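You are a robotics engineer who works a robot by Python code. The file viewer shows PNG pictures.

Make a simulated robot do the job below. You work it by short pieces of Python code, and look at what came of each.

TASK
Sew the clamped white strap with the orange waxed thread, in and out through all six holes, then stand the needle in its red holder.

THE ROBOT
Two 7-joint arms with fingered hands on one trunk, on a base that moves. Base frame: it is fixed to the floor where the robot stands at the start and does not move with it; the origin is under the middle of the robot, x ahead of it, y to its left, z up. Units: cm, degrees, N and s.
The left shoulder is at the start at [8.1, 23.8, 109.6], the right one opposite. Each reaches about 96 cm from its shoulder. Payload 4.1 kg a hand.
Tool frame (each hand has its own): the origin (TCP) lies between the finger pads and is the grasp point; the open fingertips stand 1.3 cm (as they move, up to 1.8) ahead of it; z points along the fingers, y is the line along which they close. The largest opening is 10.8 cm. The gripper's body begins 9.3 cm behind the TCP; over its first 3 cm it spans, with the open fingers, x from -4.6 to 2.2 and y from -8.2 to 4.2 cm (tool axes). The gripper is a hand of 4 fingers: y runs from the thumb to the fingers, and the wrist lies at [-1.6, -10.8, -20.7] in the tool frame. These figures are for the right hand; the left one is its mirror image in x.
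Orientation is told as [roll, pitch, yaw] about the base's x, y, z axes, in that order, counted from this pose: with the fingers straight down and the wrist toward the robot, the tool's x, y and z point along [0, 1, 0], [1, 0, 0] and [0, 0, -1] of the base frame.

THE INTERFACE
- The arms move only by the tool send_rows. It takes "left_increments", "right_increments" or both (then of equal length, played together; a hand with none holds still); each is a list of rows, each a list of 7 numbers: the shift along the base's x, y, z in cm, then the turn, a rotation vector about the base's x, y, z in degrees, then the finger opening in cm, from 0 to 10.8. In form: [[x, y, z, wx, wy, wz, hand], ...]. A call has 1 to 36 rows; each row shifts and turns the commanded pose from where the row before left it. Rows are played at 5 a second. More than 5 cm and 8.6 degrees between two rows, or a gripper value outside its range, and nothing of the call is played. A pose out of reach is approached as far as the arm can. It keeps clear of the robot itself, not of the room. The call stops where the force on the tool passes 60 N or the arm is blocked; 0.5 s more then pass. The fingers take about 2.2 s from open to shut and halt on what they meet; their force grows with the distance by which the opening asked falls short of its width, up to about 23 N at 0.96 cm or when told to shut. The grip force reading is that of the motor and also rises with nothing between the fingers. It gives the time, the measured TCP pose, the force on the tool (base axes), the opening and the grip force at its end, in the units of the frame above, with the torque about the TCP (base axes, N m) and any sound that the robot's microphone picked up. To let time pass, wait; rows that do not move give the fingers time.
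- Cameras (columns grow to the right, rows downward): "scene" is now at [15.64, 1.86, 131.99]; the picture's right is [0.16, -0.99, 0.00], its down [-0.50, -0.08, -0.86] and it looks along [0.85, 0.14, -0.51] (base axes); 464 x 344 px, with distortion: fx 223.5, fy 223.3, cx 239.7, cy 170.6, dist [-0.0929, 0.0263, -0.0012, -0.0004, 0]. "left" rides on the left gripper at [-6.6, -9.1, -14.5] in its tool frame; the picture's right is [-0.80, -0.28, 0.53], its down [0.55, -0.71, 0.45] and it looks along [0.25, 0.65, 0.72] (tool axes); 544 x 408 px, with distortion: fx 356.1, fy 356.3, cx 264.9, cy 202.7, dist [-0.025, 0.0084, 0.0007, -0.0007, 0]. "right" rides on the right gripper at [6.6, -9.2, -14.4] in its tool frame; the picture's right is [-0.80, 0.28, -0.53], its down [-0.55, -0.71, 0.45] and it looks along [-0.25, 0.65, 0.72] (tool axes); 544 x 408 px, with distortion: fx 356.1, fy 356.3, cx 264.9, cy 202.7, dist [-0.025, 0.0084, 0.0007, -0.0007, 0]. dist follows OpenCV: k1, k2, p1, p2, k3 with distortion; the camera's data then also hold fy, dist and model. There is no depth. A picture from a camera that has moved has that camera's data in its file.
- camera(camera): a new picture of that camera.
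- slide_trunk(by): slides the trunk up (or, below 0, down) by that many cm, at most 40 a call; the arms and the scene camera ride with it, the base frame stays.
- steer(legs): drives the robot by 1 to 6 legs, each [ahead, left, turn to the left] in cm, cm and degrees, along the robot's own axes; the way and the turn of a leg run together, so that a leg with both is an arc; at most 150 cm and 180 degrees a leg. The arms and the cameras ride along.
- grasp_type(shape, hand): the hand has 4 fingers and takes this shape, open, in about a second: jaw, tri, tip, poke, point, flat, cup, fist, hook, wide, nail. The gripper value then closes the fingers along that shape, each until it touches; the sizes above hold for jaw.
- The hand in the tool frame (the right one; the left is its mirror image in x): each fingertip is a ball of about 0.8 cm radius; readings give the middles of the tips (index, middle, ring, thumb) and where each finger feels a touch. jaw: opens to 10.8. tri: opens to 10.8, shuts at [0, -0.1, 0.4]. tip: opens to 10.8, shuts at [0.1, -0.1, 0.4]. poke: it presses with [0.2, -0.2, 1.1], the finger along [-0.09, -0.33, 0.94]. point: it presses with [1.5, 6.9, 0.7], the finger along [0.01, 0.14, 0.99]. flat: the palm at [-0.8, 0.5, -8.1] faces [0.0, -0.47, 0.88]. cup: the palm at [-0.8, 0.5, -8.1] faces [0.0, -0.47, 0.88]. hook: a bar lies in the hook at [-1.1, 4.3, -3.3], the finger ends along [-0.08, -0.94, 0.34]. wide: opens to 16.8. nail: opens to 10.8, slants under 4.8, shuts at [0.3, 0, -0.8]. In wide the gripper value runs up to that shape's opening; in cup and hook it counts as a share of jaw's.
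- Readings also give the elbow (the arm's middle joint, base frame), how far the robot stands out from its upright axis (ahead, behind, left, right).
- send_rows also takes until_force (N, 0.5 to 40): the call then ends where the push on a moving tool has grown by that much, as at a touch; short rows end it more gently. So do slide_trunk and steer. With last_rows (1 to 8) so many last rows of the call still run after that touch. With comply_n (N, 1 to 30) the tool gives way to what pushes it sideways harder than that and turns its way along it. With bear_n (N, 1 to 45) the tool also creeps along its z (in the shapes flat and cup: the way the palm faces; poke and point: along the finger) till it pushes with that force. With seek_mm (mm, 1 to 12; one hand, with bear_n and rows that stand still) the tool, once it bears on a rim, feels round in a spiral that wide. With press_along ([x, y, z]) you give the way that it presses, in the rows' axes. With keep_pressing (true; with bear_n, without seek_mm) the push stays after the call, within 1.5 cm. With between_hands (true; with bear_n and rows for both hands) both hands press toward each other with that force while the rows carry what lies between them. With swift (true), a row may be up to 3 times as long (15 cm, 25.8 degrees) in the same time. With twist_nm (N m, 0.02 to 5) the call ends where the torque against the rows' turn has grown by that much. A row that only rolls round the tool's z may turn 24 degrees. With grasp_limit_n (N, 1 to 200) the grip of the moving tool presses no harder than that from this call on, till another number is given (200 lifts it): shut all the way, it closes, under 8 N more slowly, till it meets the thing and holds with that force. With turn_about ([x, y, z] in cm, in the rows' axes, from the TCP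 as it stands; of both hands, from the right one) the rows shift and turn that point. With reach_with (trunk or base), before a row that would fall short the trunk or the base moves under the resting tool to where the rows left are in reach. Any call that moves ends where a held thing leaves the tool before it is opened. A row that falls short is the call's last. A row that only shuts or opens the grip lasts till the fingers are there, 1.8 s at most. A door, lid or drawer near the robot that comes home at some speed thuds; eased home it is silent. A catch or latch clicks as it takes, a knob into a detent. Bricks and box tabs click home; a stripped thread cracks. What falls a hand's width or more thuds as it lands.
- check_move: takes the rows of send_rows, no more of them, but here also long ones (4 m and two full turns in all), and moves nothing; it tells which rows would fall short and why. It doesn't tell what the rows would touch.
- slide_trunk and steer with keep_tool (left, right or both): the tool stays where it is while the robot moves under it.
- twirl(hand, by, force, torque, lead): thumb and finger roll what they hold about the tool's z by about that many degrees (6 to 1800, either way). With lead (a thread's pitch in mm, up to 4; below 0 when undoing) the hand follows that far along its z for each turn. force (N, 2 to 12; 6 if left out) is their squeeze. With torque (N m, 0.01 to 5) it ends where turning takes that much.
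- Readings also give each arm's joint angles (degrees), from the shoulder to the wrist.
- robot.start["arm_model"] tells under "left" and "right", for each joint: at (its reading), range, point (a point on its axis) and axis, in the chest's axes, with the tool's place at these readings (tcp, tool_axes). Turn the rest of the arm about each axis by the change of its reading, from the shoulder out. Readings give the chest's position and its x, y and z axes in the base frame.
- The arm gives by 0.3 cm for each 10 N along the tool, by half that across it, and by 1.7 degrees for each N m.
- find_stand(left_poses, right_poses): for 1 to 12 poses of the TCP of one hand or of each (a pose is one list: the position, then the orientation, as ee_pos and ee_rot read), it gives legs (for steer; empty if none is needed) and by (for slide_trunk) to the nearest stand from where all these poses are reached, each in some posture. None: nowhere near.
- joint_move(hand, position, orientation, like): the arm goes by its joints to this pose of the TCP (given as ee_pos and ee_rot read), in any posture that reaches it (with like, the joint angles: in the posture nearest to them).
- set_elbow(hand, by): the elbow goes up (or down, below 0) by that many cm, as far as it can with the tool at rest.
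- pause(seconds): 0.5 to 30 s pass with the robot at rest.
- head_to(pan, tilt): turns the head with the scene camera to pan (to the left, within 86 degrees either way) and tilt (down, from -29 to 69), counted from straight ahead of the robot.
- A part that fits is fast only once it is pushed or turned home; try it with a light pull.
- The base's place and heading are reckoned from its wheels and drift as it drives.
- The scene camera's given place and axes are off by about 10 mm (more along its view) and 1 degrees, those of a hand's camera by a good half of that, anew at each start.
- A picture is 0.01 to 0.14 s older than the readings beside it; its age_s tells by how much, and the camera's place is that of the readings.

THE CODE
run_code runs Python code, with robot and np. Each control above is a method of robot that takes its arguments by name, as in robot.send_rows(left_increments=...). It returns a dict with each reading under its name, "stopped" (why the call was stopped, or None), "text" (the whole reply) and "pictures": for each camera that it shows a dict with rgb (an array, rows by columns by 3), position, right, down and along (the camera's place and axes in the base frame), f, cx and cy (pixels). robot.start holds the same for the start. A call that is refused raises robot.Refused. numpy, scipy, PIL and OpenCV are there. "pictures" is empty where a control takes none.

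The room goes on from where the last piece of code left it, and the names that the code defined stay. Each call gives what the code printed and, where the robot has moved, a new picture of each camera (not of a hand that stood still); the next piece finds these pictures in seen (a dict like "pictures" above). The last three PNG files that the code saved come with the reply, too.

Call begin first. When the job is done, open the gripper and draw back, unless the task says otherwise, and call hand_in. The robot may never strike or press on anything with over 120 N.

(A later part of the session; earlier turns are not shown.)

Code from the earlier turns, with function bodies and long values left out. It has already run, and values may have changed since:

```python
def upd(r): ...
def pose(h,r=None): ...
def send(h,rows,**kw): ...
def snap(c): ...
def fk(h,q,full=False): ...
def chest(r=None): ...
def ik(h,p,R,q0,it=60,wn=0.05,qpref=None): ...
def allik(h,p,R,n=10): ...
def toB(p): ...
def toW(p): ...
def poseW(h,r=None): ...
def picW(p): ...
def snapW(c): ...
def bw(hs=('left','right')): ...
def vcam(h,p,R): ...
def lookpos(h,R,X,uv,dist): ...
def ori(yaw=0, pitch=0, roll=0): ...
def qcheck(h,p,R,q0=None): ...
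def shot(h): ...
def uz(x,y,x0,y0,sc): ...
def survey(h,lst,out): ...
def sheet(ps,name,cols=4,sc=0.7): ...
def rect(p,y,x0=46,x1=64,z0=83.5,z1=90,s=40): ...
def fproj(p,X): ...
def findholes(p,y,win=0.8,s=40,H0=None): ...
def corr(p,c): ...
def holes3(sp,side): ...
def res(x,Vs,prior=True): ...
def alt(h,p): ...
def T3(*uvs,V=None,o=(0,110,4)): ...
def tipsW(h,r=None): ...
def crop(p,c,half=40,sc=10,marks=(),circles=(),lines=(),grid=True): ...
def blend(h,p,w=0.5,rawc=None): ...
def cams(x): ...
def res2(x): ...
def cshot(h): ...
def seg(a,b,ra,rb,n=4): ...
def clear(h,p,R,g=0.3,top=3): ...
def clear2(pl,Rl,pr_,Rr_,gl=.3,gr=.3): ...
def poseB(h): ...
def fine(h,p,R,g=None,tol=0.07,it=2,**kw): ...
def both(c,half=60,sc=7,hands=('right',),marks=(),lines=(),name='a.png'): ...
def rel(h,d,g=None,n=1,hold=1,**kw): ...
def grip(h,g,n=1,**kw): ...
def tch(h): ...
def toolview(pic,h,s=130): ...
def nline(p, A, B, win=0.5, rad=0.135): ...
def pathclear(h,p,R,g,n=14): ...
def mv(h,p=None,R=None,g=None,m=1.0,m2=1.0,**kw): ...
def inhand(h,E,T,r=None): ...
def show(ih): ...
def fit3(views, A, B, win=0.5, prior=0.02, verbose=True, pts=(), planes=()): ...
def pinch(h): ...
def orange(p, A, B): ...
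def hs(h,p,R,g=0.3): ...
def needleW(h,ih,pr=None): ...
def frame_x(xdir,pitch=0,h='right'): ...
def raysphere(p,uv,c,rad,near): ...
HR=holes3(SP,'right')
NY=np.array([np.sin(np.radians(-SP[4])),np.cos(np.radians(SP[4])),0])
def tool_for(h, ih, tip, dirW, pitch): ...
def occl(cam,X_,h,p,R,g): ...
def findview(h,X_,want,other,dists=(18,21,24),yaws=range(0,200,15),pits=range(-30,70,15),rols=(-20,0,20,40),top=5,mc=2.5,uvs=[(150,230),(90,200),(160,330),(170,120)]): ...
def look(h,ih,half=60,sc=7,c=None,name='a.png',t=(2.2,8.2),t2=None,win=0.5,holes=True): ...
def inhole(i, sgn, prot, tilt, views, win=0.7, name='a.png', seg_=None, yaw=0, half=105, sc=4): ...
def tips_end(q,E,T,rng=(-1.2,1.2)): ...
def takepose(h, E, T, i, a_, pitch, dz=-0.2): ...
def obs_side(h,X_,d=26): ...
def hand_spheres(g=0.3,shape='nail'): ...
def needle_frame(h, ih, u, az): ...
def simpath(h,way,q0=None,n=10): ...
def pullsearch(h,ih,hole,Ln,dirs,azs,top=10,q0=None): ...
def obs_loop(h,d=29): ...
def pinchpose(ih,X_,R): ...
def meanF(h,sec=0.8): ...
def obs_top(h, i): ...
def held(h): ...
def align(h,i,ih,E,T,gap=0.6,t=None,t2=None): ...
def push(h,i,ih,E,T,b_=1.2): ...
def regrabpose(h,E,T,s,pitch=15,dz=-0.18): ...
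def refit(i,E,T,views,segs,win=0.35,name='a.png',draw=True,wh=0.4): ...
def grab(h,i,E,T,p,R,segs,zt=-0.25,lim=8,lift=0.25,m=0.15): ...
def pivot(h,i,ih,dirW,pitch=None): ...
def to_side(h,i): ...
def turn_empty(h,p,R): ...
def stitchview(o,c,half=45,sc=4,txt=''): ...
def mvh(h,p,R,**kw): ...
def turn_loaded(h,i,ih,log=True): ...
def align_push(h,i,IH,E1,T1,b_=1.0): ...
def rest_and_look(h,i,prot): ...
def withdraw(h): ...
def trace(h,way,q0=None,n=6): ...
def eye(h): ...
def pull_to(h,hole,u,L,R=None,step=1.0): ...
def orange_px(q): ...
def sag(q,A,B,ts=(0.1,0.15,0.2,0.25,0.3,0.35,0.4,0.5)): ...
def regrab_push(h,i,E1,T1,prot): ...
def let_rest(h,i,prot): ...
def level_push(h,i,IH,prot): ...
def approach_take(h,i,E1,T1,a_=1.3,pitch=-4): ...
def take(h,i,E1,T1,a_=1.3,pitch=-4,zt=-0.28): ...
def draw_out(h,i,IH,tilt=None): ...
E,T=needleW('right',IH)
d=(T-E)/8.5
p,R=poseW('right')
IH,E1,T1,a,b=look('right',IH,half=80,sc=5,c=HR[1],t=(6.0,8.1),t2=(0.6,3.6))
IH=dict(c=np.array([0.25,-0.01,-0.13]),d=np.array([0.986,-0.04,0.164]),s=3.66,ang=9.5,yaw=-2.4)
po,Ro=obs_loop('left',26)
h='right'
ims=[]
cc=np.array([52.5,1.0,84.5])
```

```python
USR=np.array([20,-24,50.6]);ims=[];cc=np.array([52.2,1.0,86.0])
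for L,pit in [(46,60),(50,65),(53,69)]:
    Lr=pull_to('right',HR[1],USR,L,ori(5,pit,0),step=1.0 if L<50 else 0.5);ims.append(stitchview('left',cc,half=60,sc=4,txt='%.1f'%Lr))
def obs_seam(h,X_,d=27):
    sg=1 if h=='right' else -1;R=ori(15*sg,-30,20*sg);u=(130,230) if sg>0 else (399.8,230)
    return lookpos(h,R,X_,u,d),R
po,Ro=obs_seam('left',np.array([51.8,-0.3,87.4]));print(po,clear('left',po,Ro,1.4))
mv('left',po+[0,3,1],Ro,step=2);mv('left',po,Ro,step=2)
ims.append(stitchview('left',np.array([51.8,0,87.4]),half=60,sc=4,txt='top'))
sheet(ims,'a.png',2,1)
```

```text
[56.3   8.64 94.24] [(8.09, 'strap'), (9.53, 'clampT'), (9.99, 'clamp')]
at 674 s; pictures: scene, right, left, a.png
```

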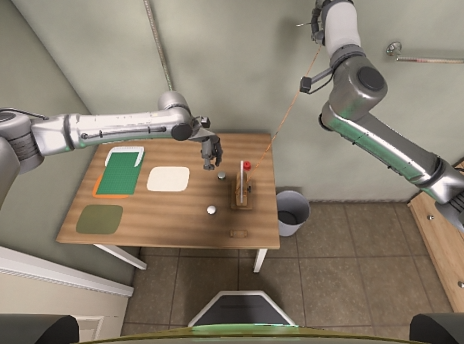

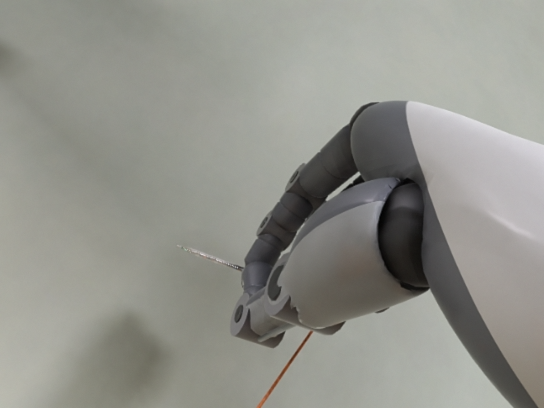

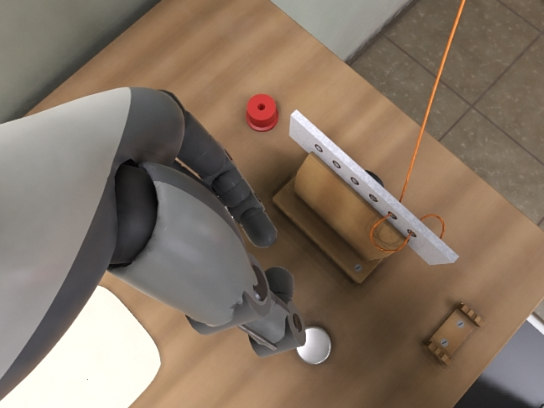

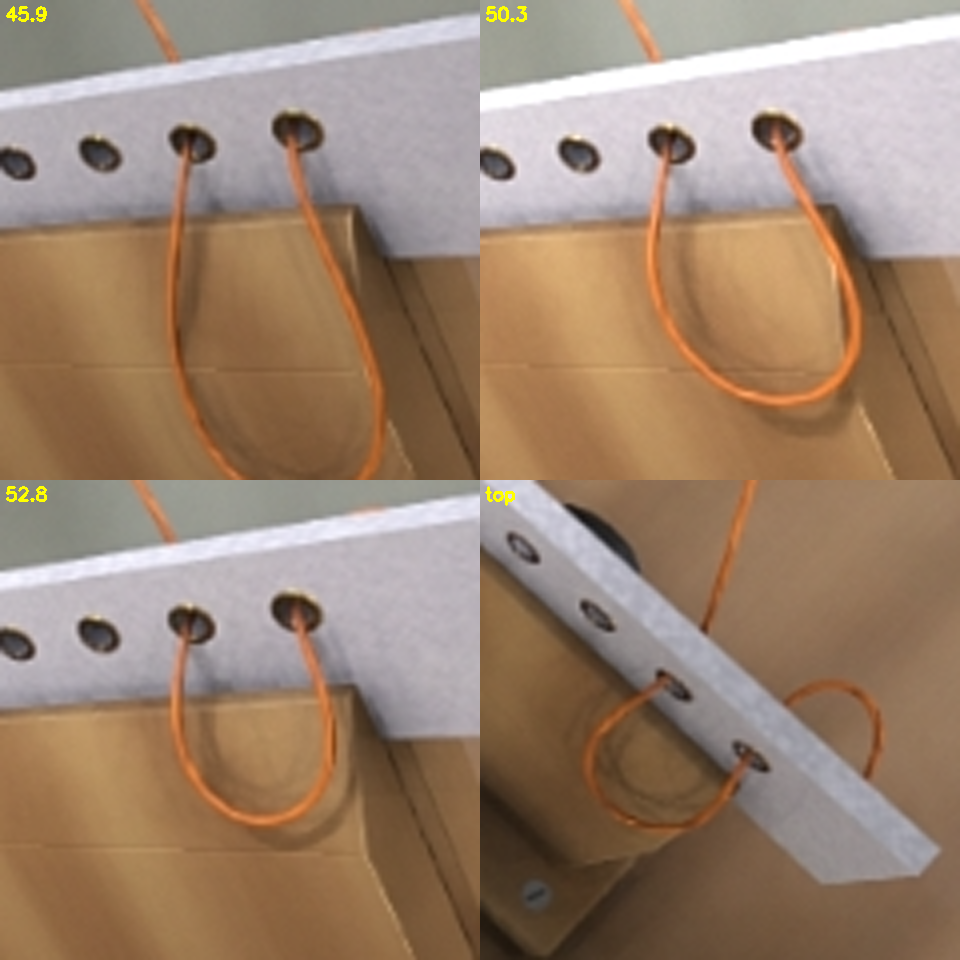

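```python
ims=[];cc=np.array([51.5,0,87.4])
for L,pit in [(54,70),(55,71),(55.7,72),(56.3,72)]:
    Lr=pull_to('right',HR[1],USR,L,ori(5,pit,0),step=0.2);upd(robot.pause(seconds=0.5));ims.append(stitchview('left',cc,half=45,sc=6,txt='%.1f'%Lr))
sheet(ims,'a.png',2,1);tch('right')
```

```text
right tips [0.51, 0.4, -0.73] [0.26, -0.44, -0.79] touch [[0.29, -0.08, -0.15], None, None, [0.25, 0.01, -0.2]] w 0.0 gf 7.9 F [ 0.79  0.59 -0.1 ] mean [-0.22  0.37  0.12]
at 683 s; pictures: scene, right, a.png
```

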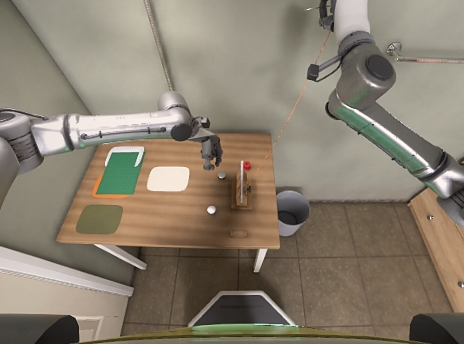

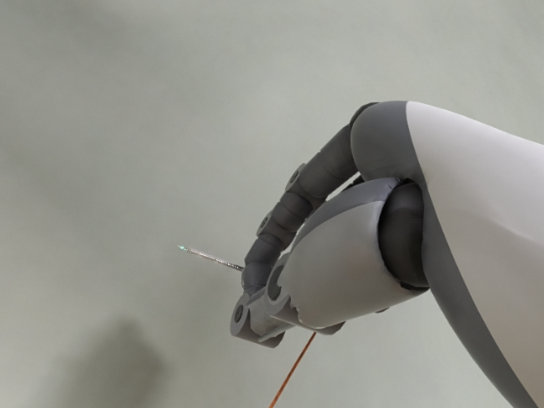

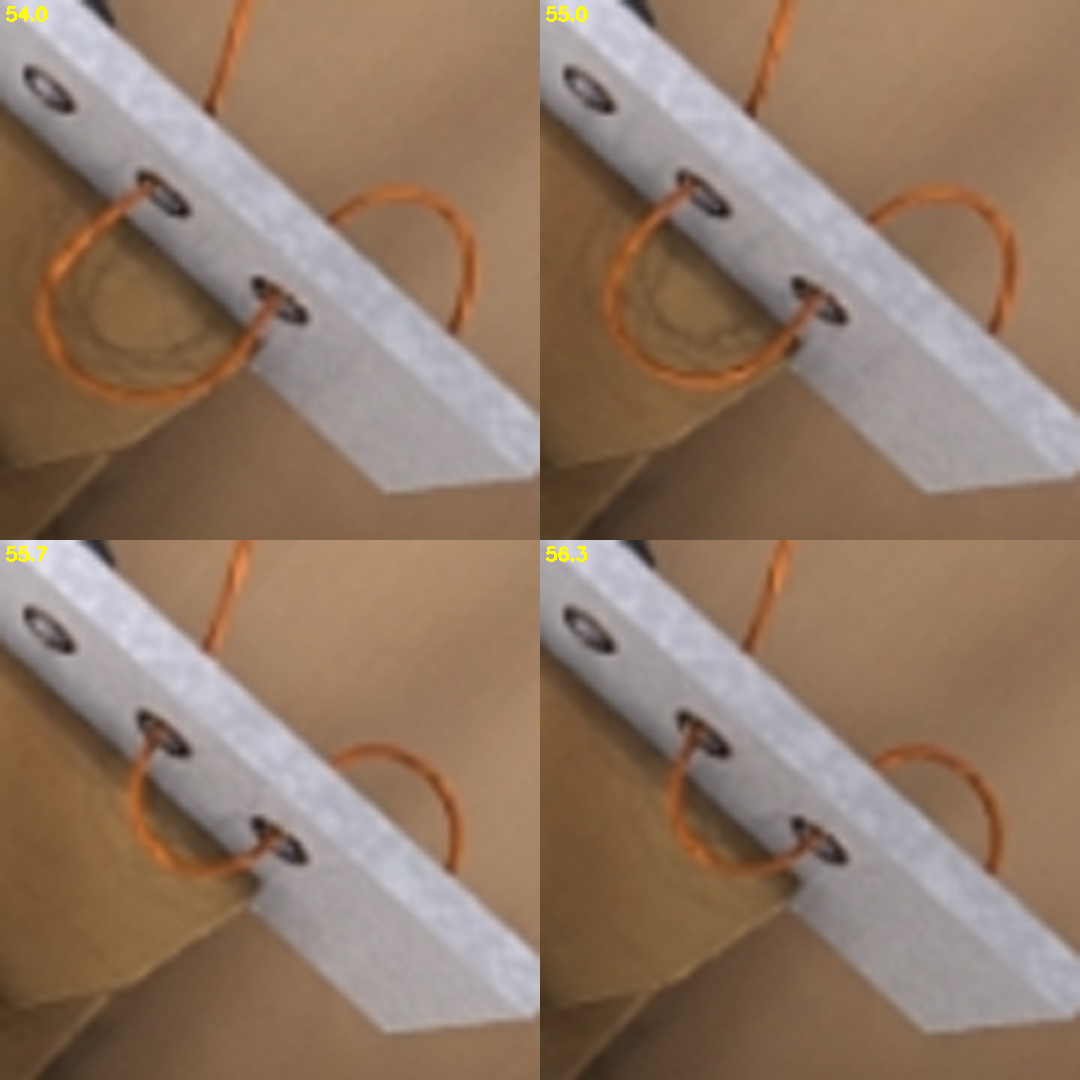

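```python
h='right';ims=[]
mvh(h,[68,-18,124],ori(5,64,0),step=2);ims.append(stitchview('left',cc,half=45,sc=5,txt='a'))
mvh(h,[62,-17,108],ori(5,40,0),step=2);ims.append(stitchview('left',cc,half=45,sc=5,txt='b'))
mvh(h,[56,-17,95],ori(5,22,0),step=2)
pre=tool_for(h,IH,HR[2]-NY*2.0,NY,20)
mvh(h,pre[0]+[0,-5,1],pre[1]);mvh(h,*pre,step=1);ims.append(stitchview('left',cc,half=45,sc=5,txt='d'))
sheet(ims,'b.png',3,1)
po,Ro=obs_top('left',2);mv('left',po,Ro,step=1.5,m=0.8)
IH,E1,T1,a,b=look('right',IH,t=(8.5-IH['s']+1.1,8.1))
```

```text
view 28.7 [0.11 0.28];  view 25.3 [-0.06  0.14];
  view 28.6 [0.03 0.  ];  view 25.5 [-0.05  0.01];
c [ 0.24  0.05 -0.04] d [ 0.97 -0.13  0.19] s 3.64 ang 11.1 yaw -7.3 tip [54.33 -2.68 86.87] dir [-0.06  1.   -0.05]
at 694 s; pictures: scene, right, left, b.png, a.png
```

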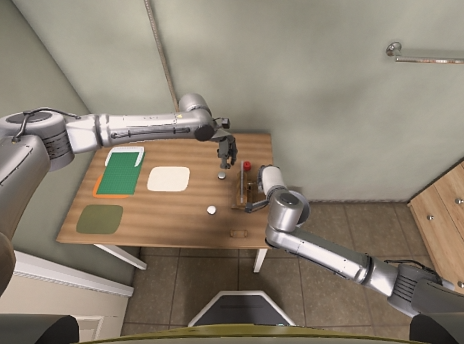

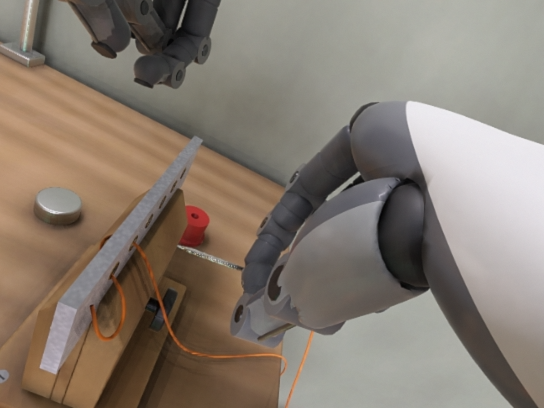

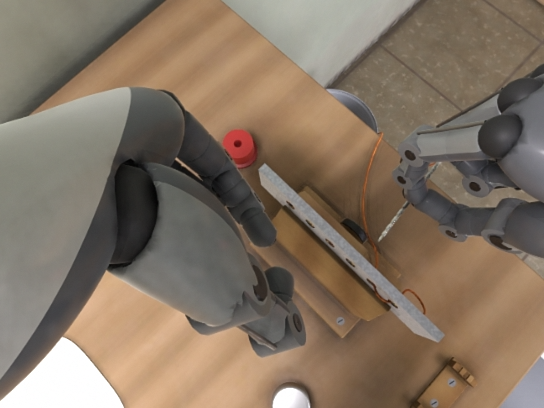

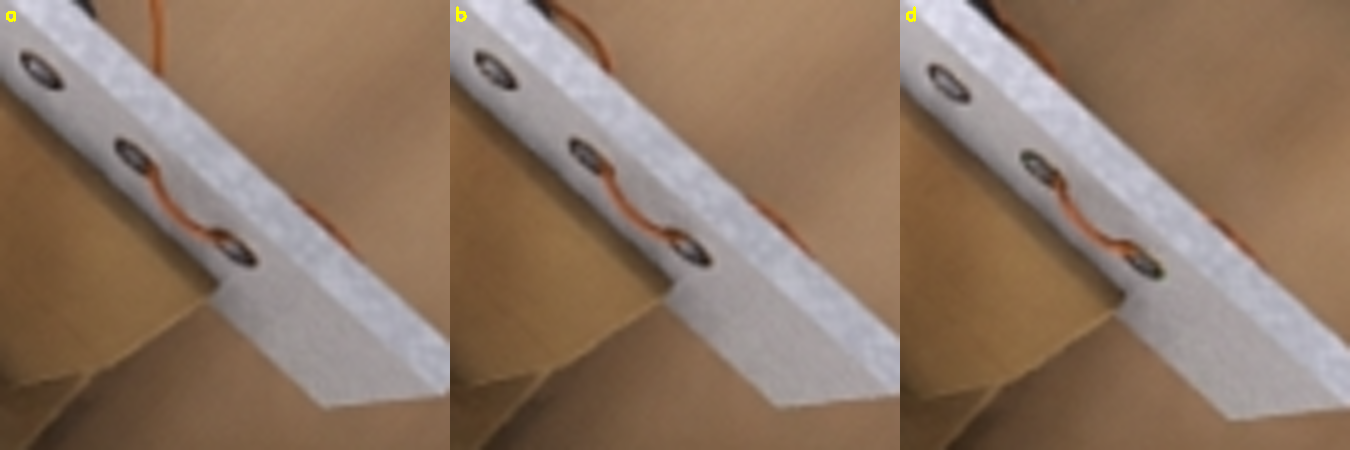

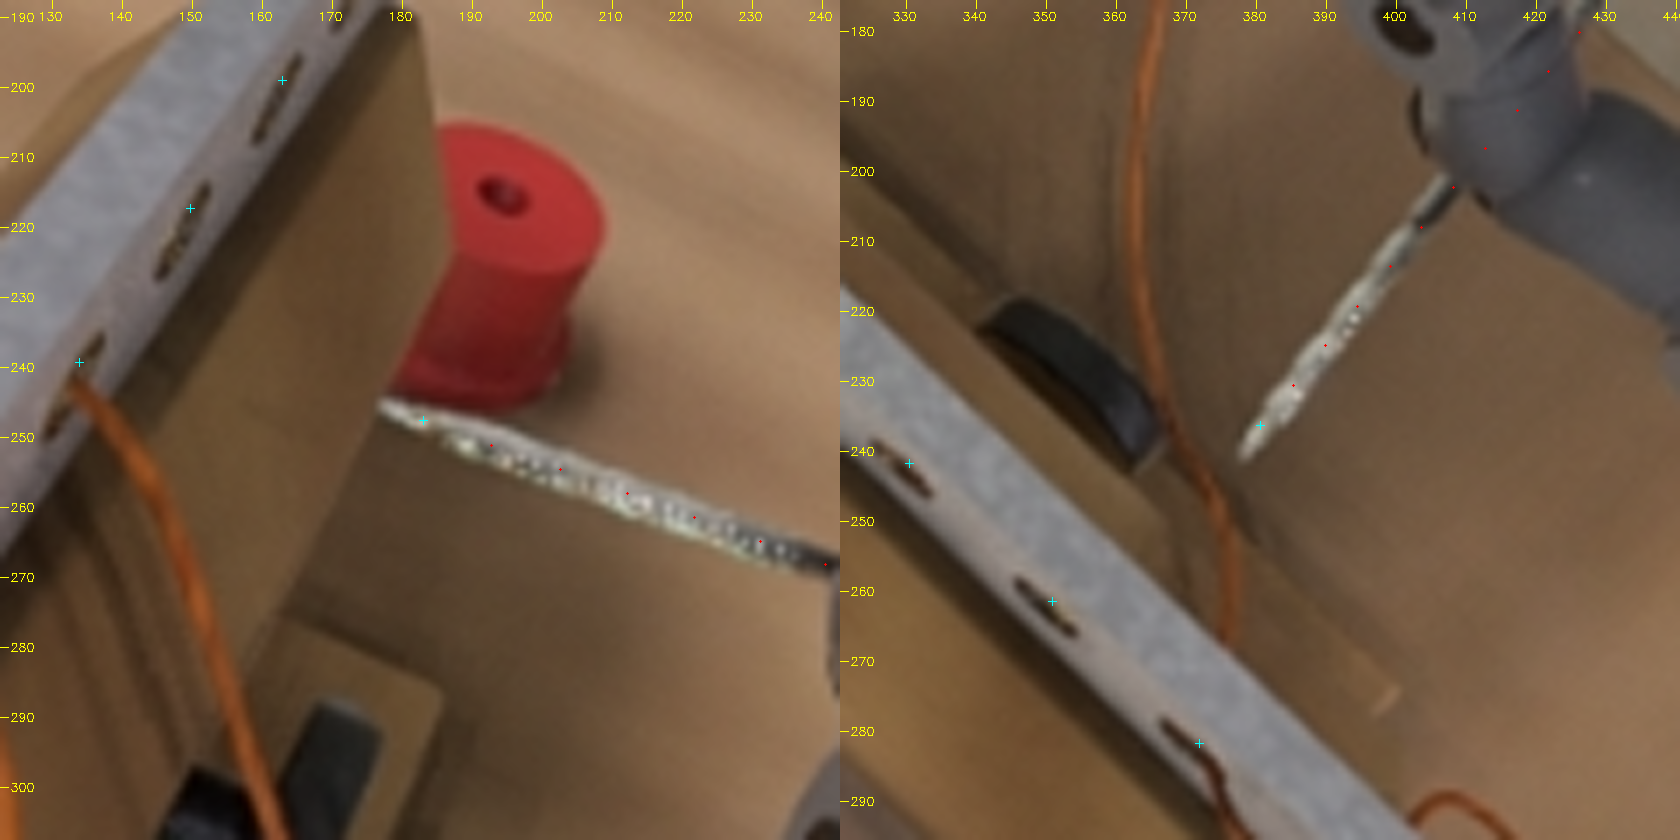

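```python
IH['s']+=0.36
sheet([crop(a,fproj(a,np.array([51.3,-1,87.2]))[0],55,7,grid=False),crop(b,fproj(b,np.array([51.3,-0.3,87.2]))[0],55,7,grid=False)],'b.png',2,1)
```

```text
at 694 s; pictures: b.png
```

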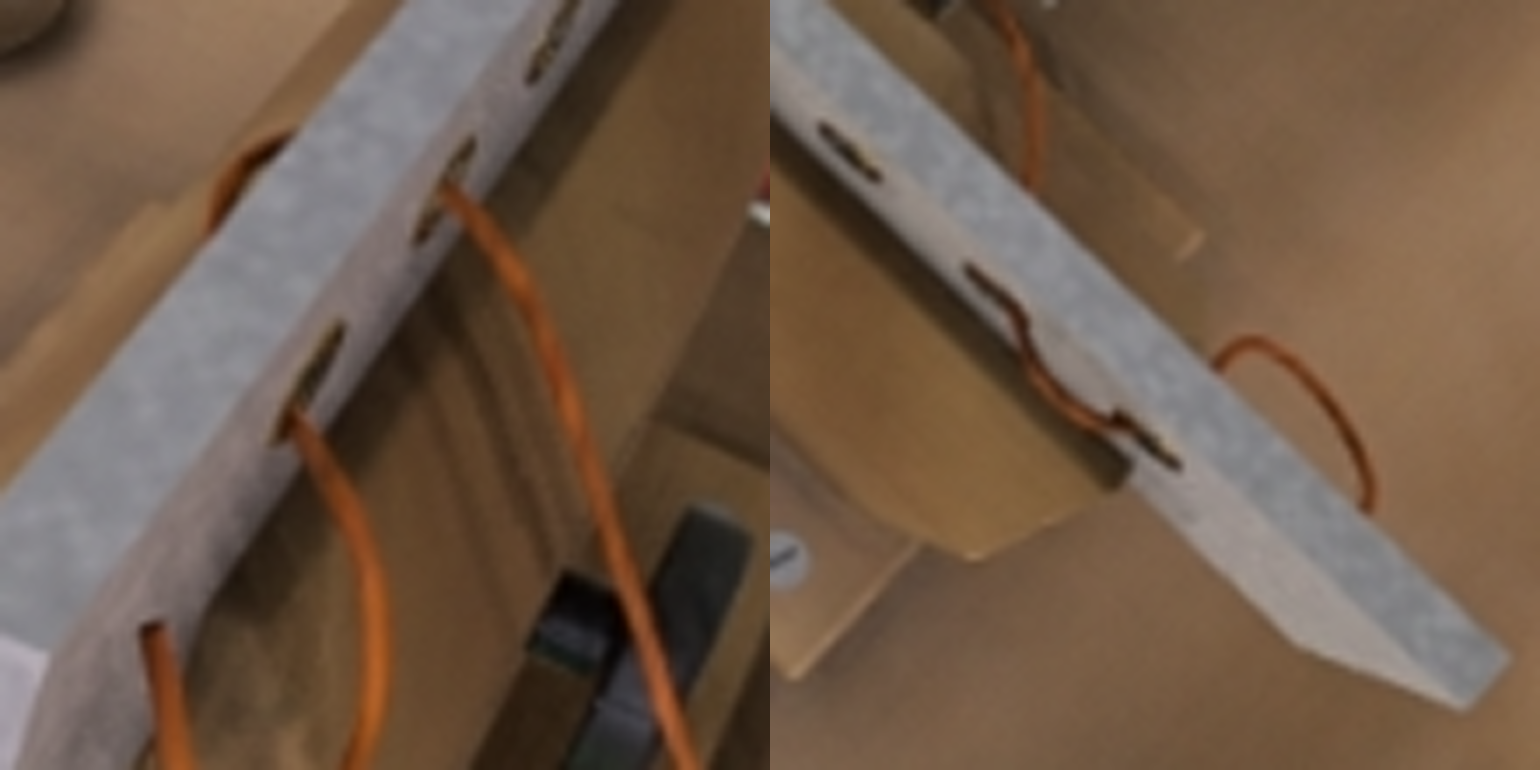

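```python
E1,T1=needleW('right',IH)
IH,prot,st=align_push('right',2,IH,E1,T1)
```

```text
view 26.0 [ 0.   -0.06];  view 25.3 [-0.02  0.05];
  view 26.1 [ 0.01 -0.01];  view 25.3 [-0.01  0.  ];
c [ 0.24  0.05 -0.01] d [ 0.98 -0.13  0.15] s 3.99 ang 8.6 yaw -7.3 tip [54.75 -1.48 87.66] dir [0.   1.   0.04]
err [ 0.06 -0.23  0.26]
  view 26.5 [0.03 0.  ];  view 27.3 [-0.05  0.  ];
  view 26.5 [0.01 0.  ];  view 27.4 [-0.01  0.  ];
c [0.23 0.06 0.03] d [ 0.98 -0.13  0.14] s 3.99 ang 8.3 yaw -7.4 tip [54.66 -1.18 87.41] dir [ 0.02  1.   -0.  ]
err [-0.04  0.07  0.01]
right tips [0.51, 0.4, -0.73] [0.26, -0.44, -0.79] touch [[0.29, 0.07, -0.03], None, None, [0.32, -0.1, -0.18]] w 0.0 gf 8.5 F [ 0.71 -0.    0.  ] mean None
protrusion 2.6351351148767983
at 699 s; pictures: scene, right, a.png, b.png
```

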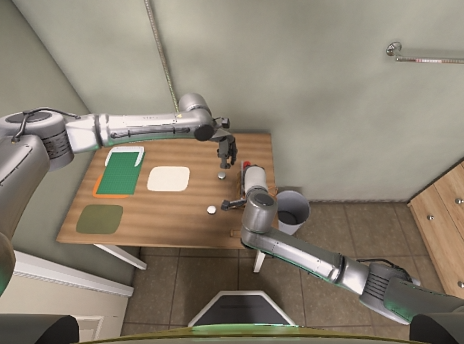

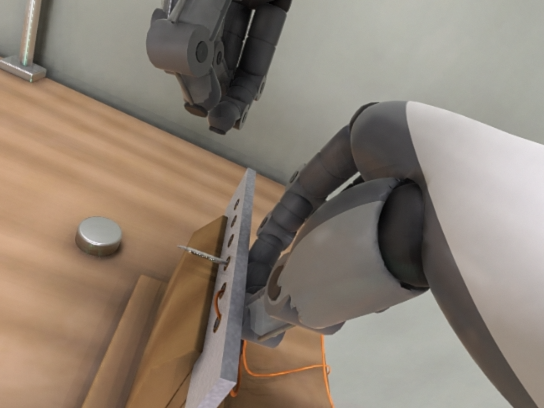

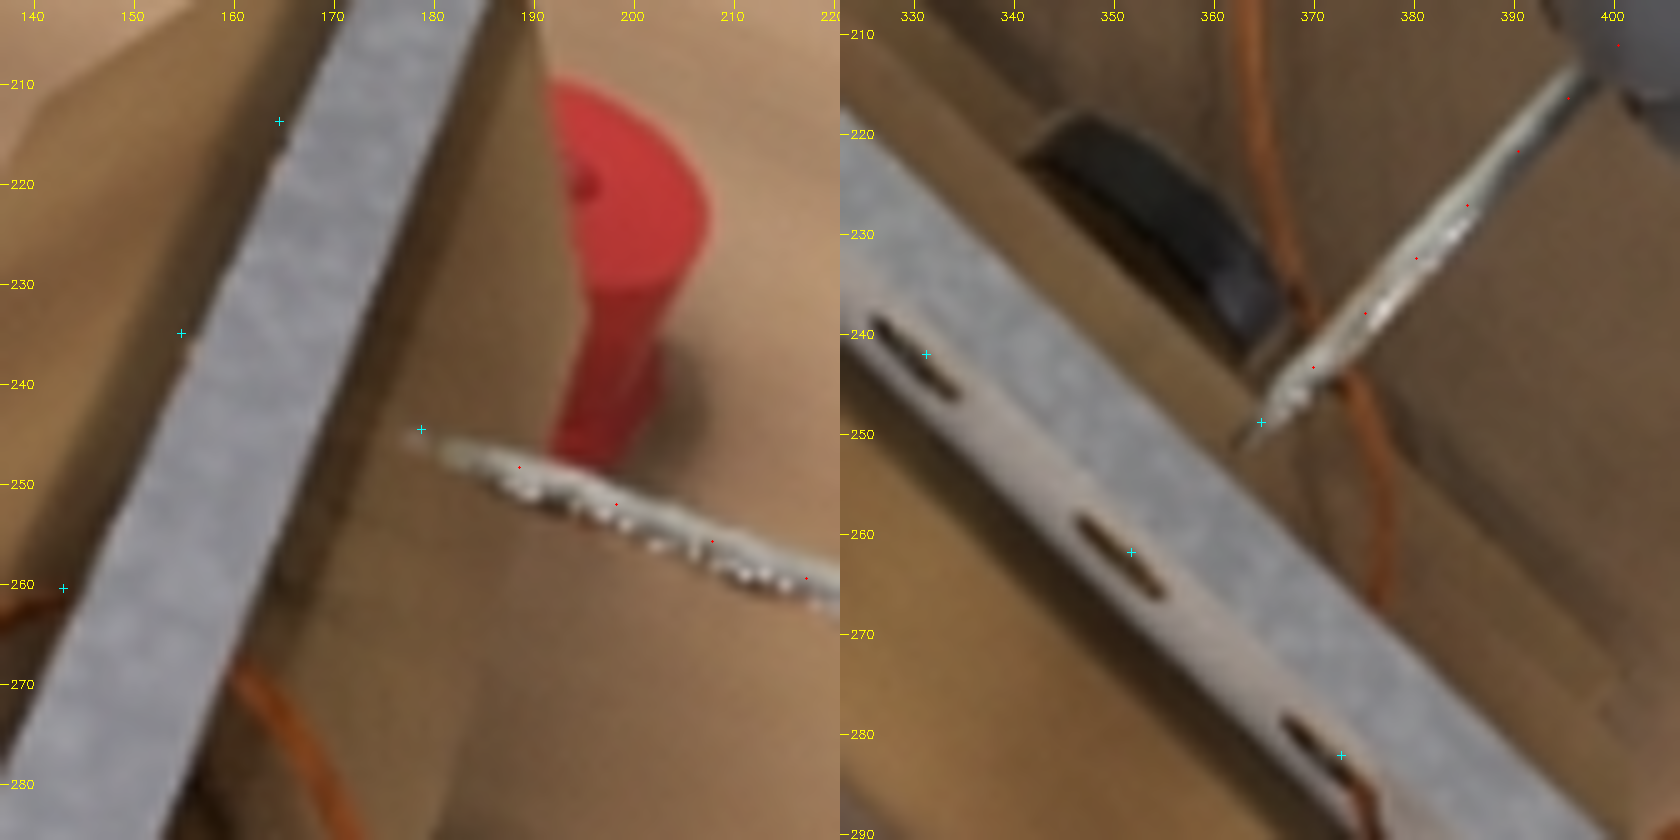

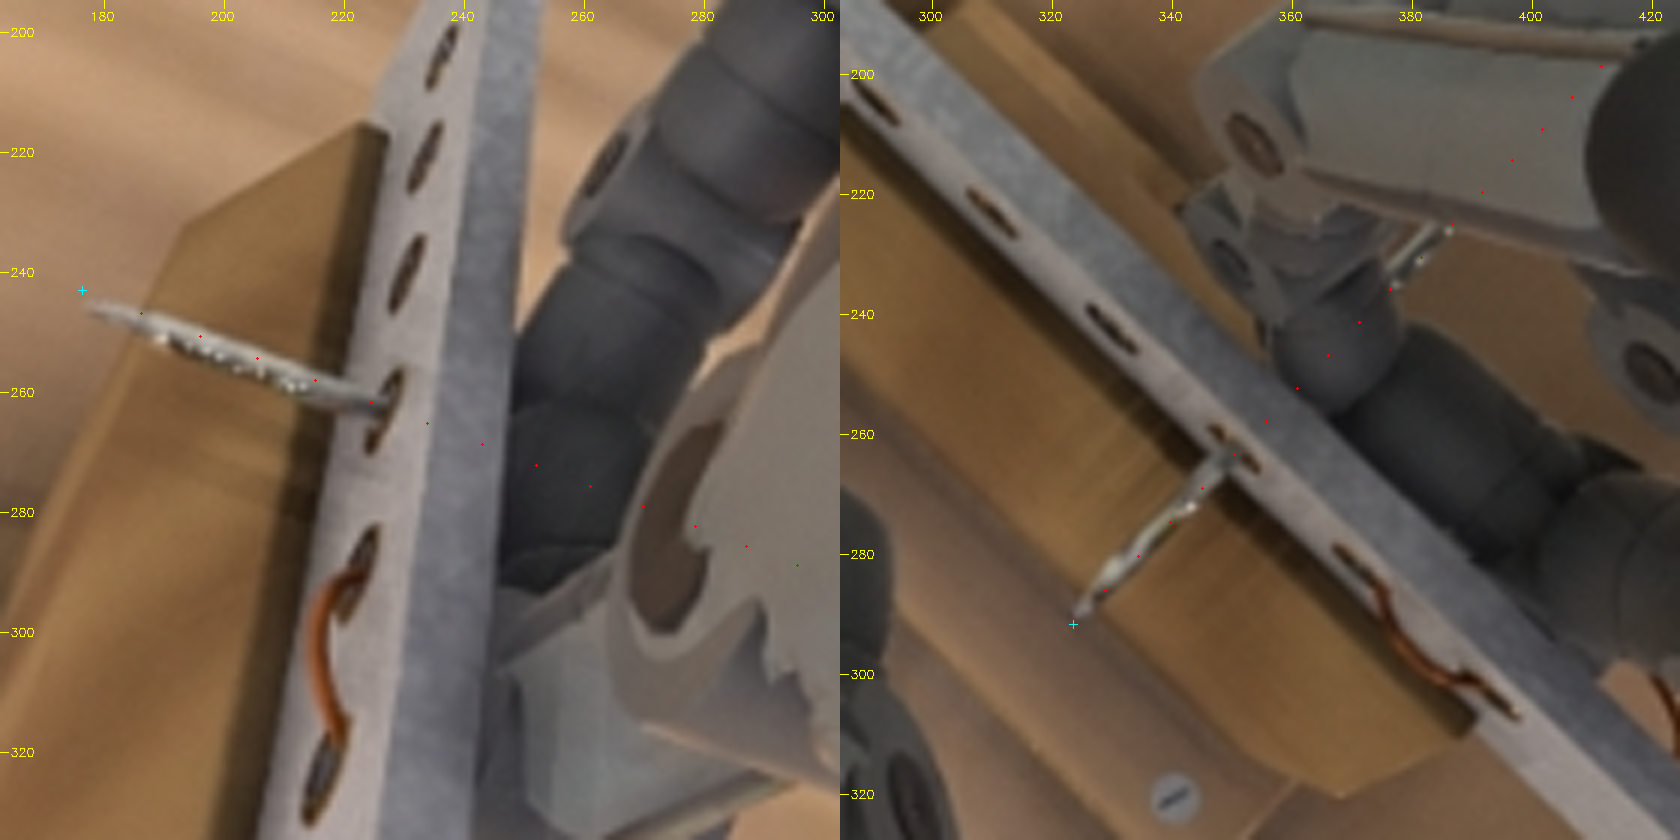

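```python
prot=2.55
E1,T1=rest_and_look('right',2,prot+0.1)
```

```text
right tips [0.22, 1.47, -0.71] [0.1, -1.36, -0.86] touch None w 1.19 gf 0.0 F [-0.44 -0.24 -0.2 ] mean [-0.05  0.17 -0.26]
  view 22.7 [0.04 0.17];  view 24.4 [0.05 0.3 ];
  view 23.8 [0. 0.];  view 24.3 [-0.01  0.  ];
tilt 23.2 yaw 7.8 off hole [ 0.02 -0.   -0.01]
[(1.58, 'clamp'), (1.78, 'knob'), (2.81, 'clampT')]
Traceback (most recent call last):
  File "code129", line 2, in <module>
    E1,T1=rest_and_look('right',2,prot+0.1)
          ~~~~~~~~~~~~~^^^^^^^^^^^^^^^^^^^^
  File "code94", line 8, in rest_and_look
    rel(h,[0,-sgn*0.3,1.0],hold=0,g=1.3);mv(h,p2-1.6*R2[:,2],R2,step=1,astep=5,m=0.2);fine(h,p2-1.6*R2[:,2],R2,it=1)
                                         ~~^^^^^^^^^^^^^^^^^^^^^^^^^^^^^^^^^^^^^^^^^^
  File "code34", line 15, in mv
    e,c=pathclear(h,p,R,max(G[h],g or 0));assert e[0]>=m and c>=m2,('clearance',e,c)
                                                 ^^^^^^^^^^^^^^^^^
AssertionError: ('clearance', (0.0, 'strap'), 4.32)
at 701 s; pictures: scene, right, a.png
```

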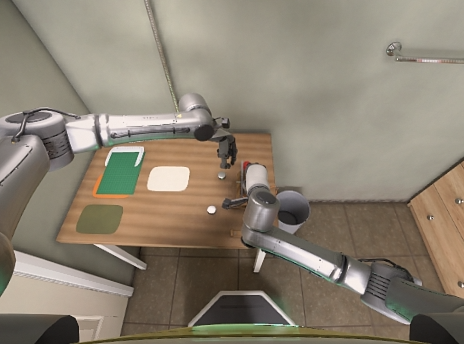

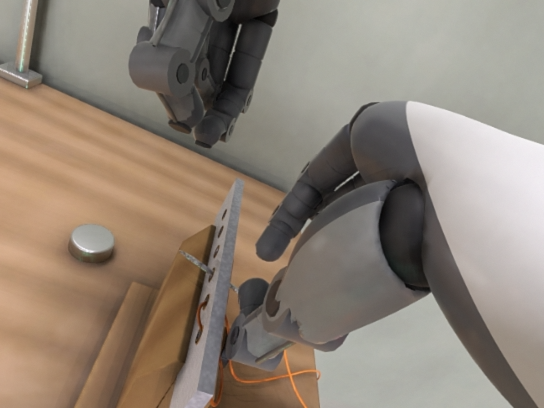

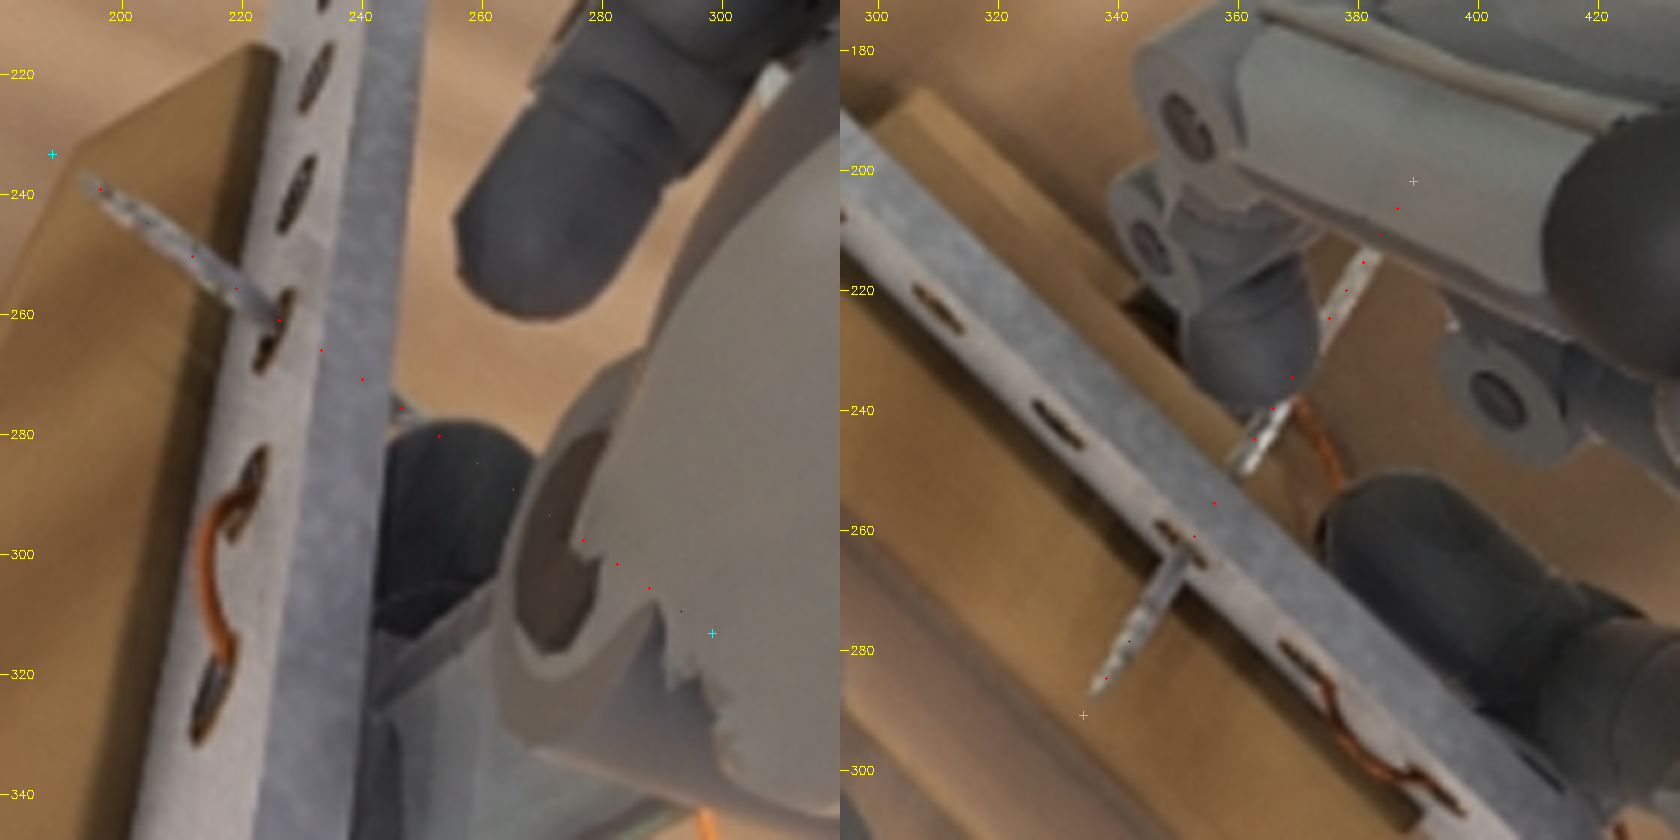

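```python
def hover_eye(h,i,E,T,prot):
    o='left' if h=='right' else 'right';sgn=1 if h=='right' else -1
    p2,R2=regrabpose(h,E,T,7.45,dz=-0.22);print(clear(h,p2,R2,1.3))
    mv(h,p2-1.6*R2[:,2],R2,step=1,astep=5,m=0.2);fine(h,p2-1.6*R2[:,2],R2,it=1)
    a=cshot(h);b=cshot(o);t1=8.5-prot-1.0
    E,T=refit(i,E,T,[a,b],[(2.6,t1),(0.6,t1-0.4)],win=0.6,name='b.png');print(show(inhand(h,E,T)))
    return E,T
rel('right',[0,-0.8,0.1],hold=0)
a=cshot('right');b=cshot('left');prot=2.2
E1,T1=inhole(2,1,prot,23,[a,b],seg_=[(6.7,8.2),(6.7,8.2)],half=70,sc=6,win=0.7,yaw=7.8)
E1,T1=hover_eye('right',2,E1,T1,prot)
```

```text
view 27.5 [-0.06 -0.08];  view 28.0 [-0.03 -0.03];
  view 27.5 [0. 0.];  view 27.8 [0. 0.];
tilt 24.3 yaw 7.4 off hole [ 0.02 -0.    0.02]
[(1.62, 'knob'), (1.66, 'clamp'), (2.99, 'clampT')]
  view 29.1 [0.09 0.09];  view 19.9 [-0. -0.];
  view 29.1 [-0.01  0.01];  view 20.1 [ 0.   -0.01];
tilt 24.7 yaw 7.5 off hole [ 0.   -0.   -0.06] prot 2.23
c [-0.02  0.    1.3 ] d [ 0.98 -0.02  0.19] s 7.59 ang 10.9 yaw -1.1
at 705 s; pictures: scene, right, a.png, b.png
```

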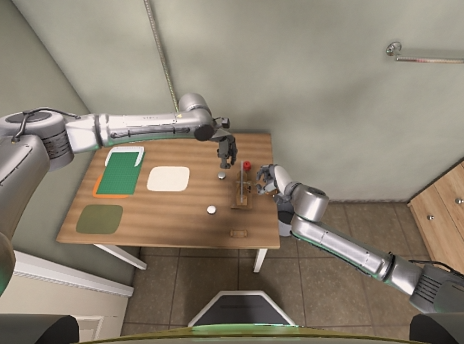

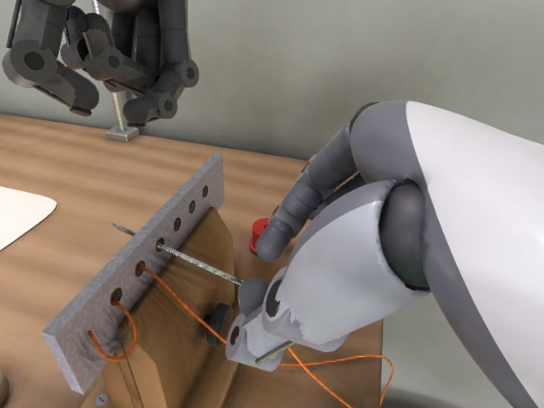

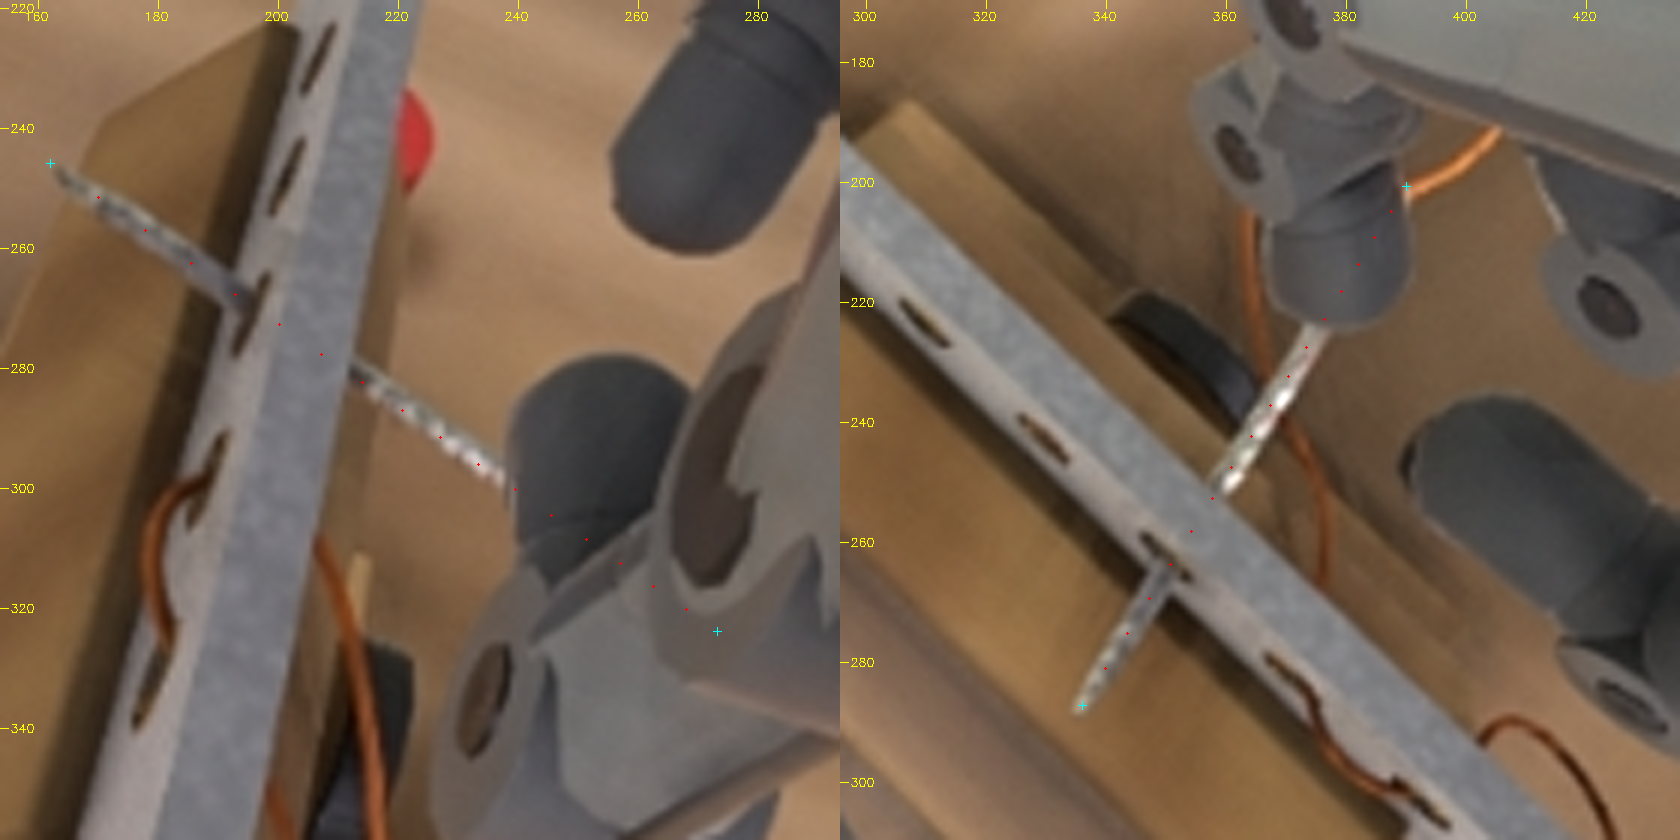

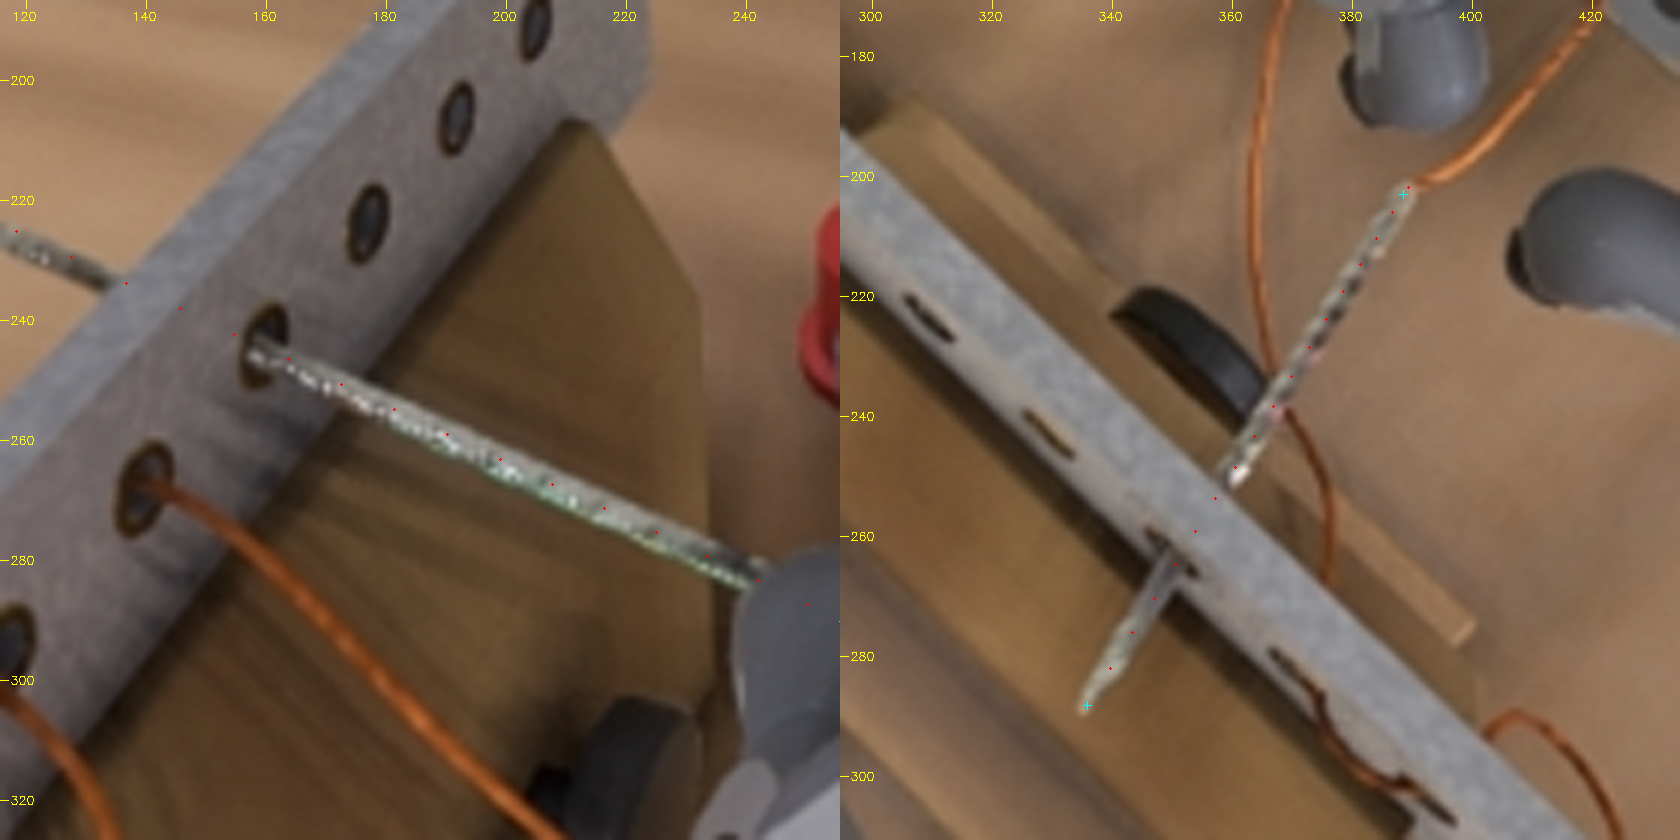

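```python
def regrab(h,i,E1,T1,prot,zt=-0.3):
    o='left' if h=='right' else 'right'
    t1=8.5-prot-1.0;segs=[(2.6,t1),(2.4,t1-0.4)]
    p2,R2=regrabpose(h,E1,T1,7.45,dz=-0.22)
    E1,T1,ih=grab(h,i,E1,T1,p2,R2,segs,zt=zt)
    a=cshot(h);b=cshot(o);E1,T1=refit(i,E1,T1,[a,b],segs,name='b.png');IH=inhand(h,E1,T1);print(show(IH))
    return IH
IH=regrab('right',2,E1,T1,prot)
IH,prot=level_push('right',2,IH,prot)
E1,T1=let_rest('right',2,prot)
```

```text
view 28.5 [-0.15 -0.14];  view 23.9 [0.   0.01];
  view 28.5 [ 0.   -0.01];  view 23.8 [0.01 0.  ];
tilt 23.2 yaw 7.3 off hole [ 0.03 -0.    0.06] prot 2.17
c [ 0.33  0.01 -0.49] d [ 0.97 -0.03  0.22] s 7.56 ang 12.9 yaw -1.8
  view 28.8 [-0.01 -0.02];  view 23.6 [-0.01  0.  ];
  view 28.8 [ 0.01 -0.02];  view 23.5 [0. 0.];
tilt 23.4 yaw 7.2 off hole [ 0.04 -0.    0.07] prot 2.17
c [ 0.29  0.   -0.29] d [ 0.97 -0.03  0.22] s 7.49 ang 12.8 yaw -1.6
right tips [0.39, 0.59, -0.82] [0.31, -0.5, -0.91] touch [[0.21, 0.18, -0.37], None, None, [0.06, -0.01, -0.26]] w 0.0 gf 4.9 F [-0.95 -0.26  0.7 ] mean [-0.05 -0.48  0.49]
right tips [0.28, 0.59, -0.78] [0.31, -0.5, -0.91] touch [[0.16, 0.24, -0.13], None, None, [0.1, 0.0, -0.17]] w 0.0 gf 3.7 F [-0.04 -0.3   0.5 ] mean None
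  view 28.3 [0.04 0.08];  view 24.8 [-0.07 -0.05];
  view 28.4 [-0.01  0.01];  view 24.9 [ 0.   -0.02];
tilt 23.2 yaw 8.4 off hole [ 0.05 -0.   -0.05] prot 2.22
c [ 0.24  0.2  -0.04] d [ 0.97 -0.05  0.22] s 7.64 ang 12.6 yaw -2.7
  view 27.1 [0.08 0.08];  view 27.5 [0.06 0.01];
  view 27.1 [0. 0.];  view 27.5 [ 0.   -0.01];
tilt -1.2 yaw -0.7 off hole [ 0.06 -0.    0.01] prot 2.26
c [ 0.24  0.12 -0.05] d [ 0.97 -0.04  0.24] s 7.64 ang 13.8 yaw -2.2
right tips [0.28, 0.59, -0.78] [0.31, -0.5, -0.91] touch [[0.23, 0.19, -0.31], None, None, [0.25, -0.02, -0.11]] w 0.0 gf 3.5 F [-0.29 -0.56 -0.6 ] mean None
protrusion 5.941134672908493
5.941134672908493 None
right tips [0.2, 1.55, -0.66] [0.11, -1.48, -0.89] touch None w 1.37 gf 0.0 F [1.18 0.43 0.6 ] mean [ 0.13 -0.02  0.01]
  view 28.7 [ 0.02 -0.  ];  view 22.7 [-0.03 -0.14];
  view 28.8 [0. 0.];  view 22.9 [-0.01  0.01];
tilt -23.9 yaw -1.2 off hole [ 0.   -0.   -0.03]
at 716 s; pictures: scene, right, b.png, a.png
```

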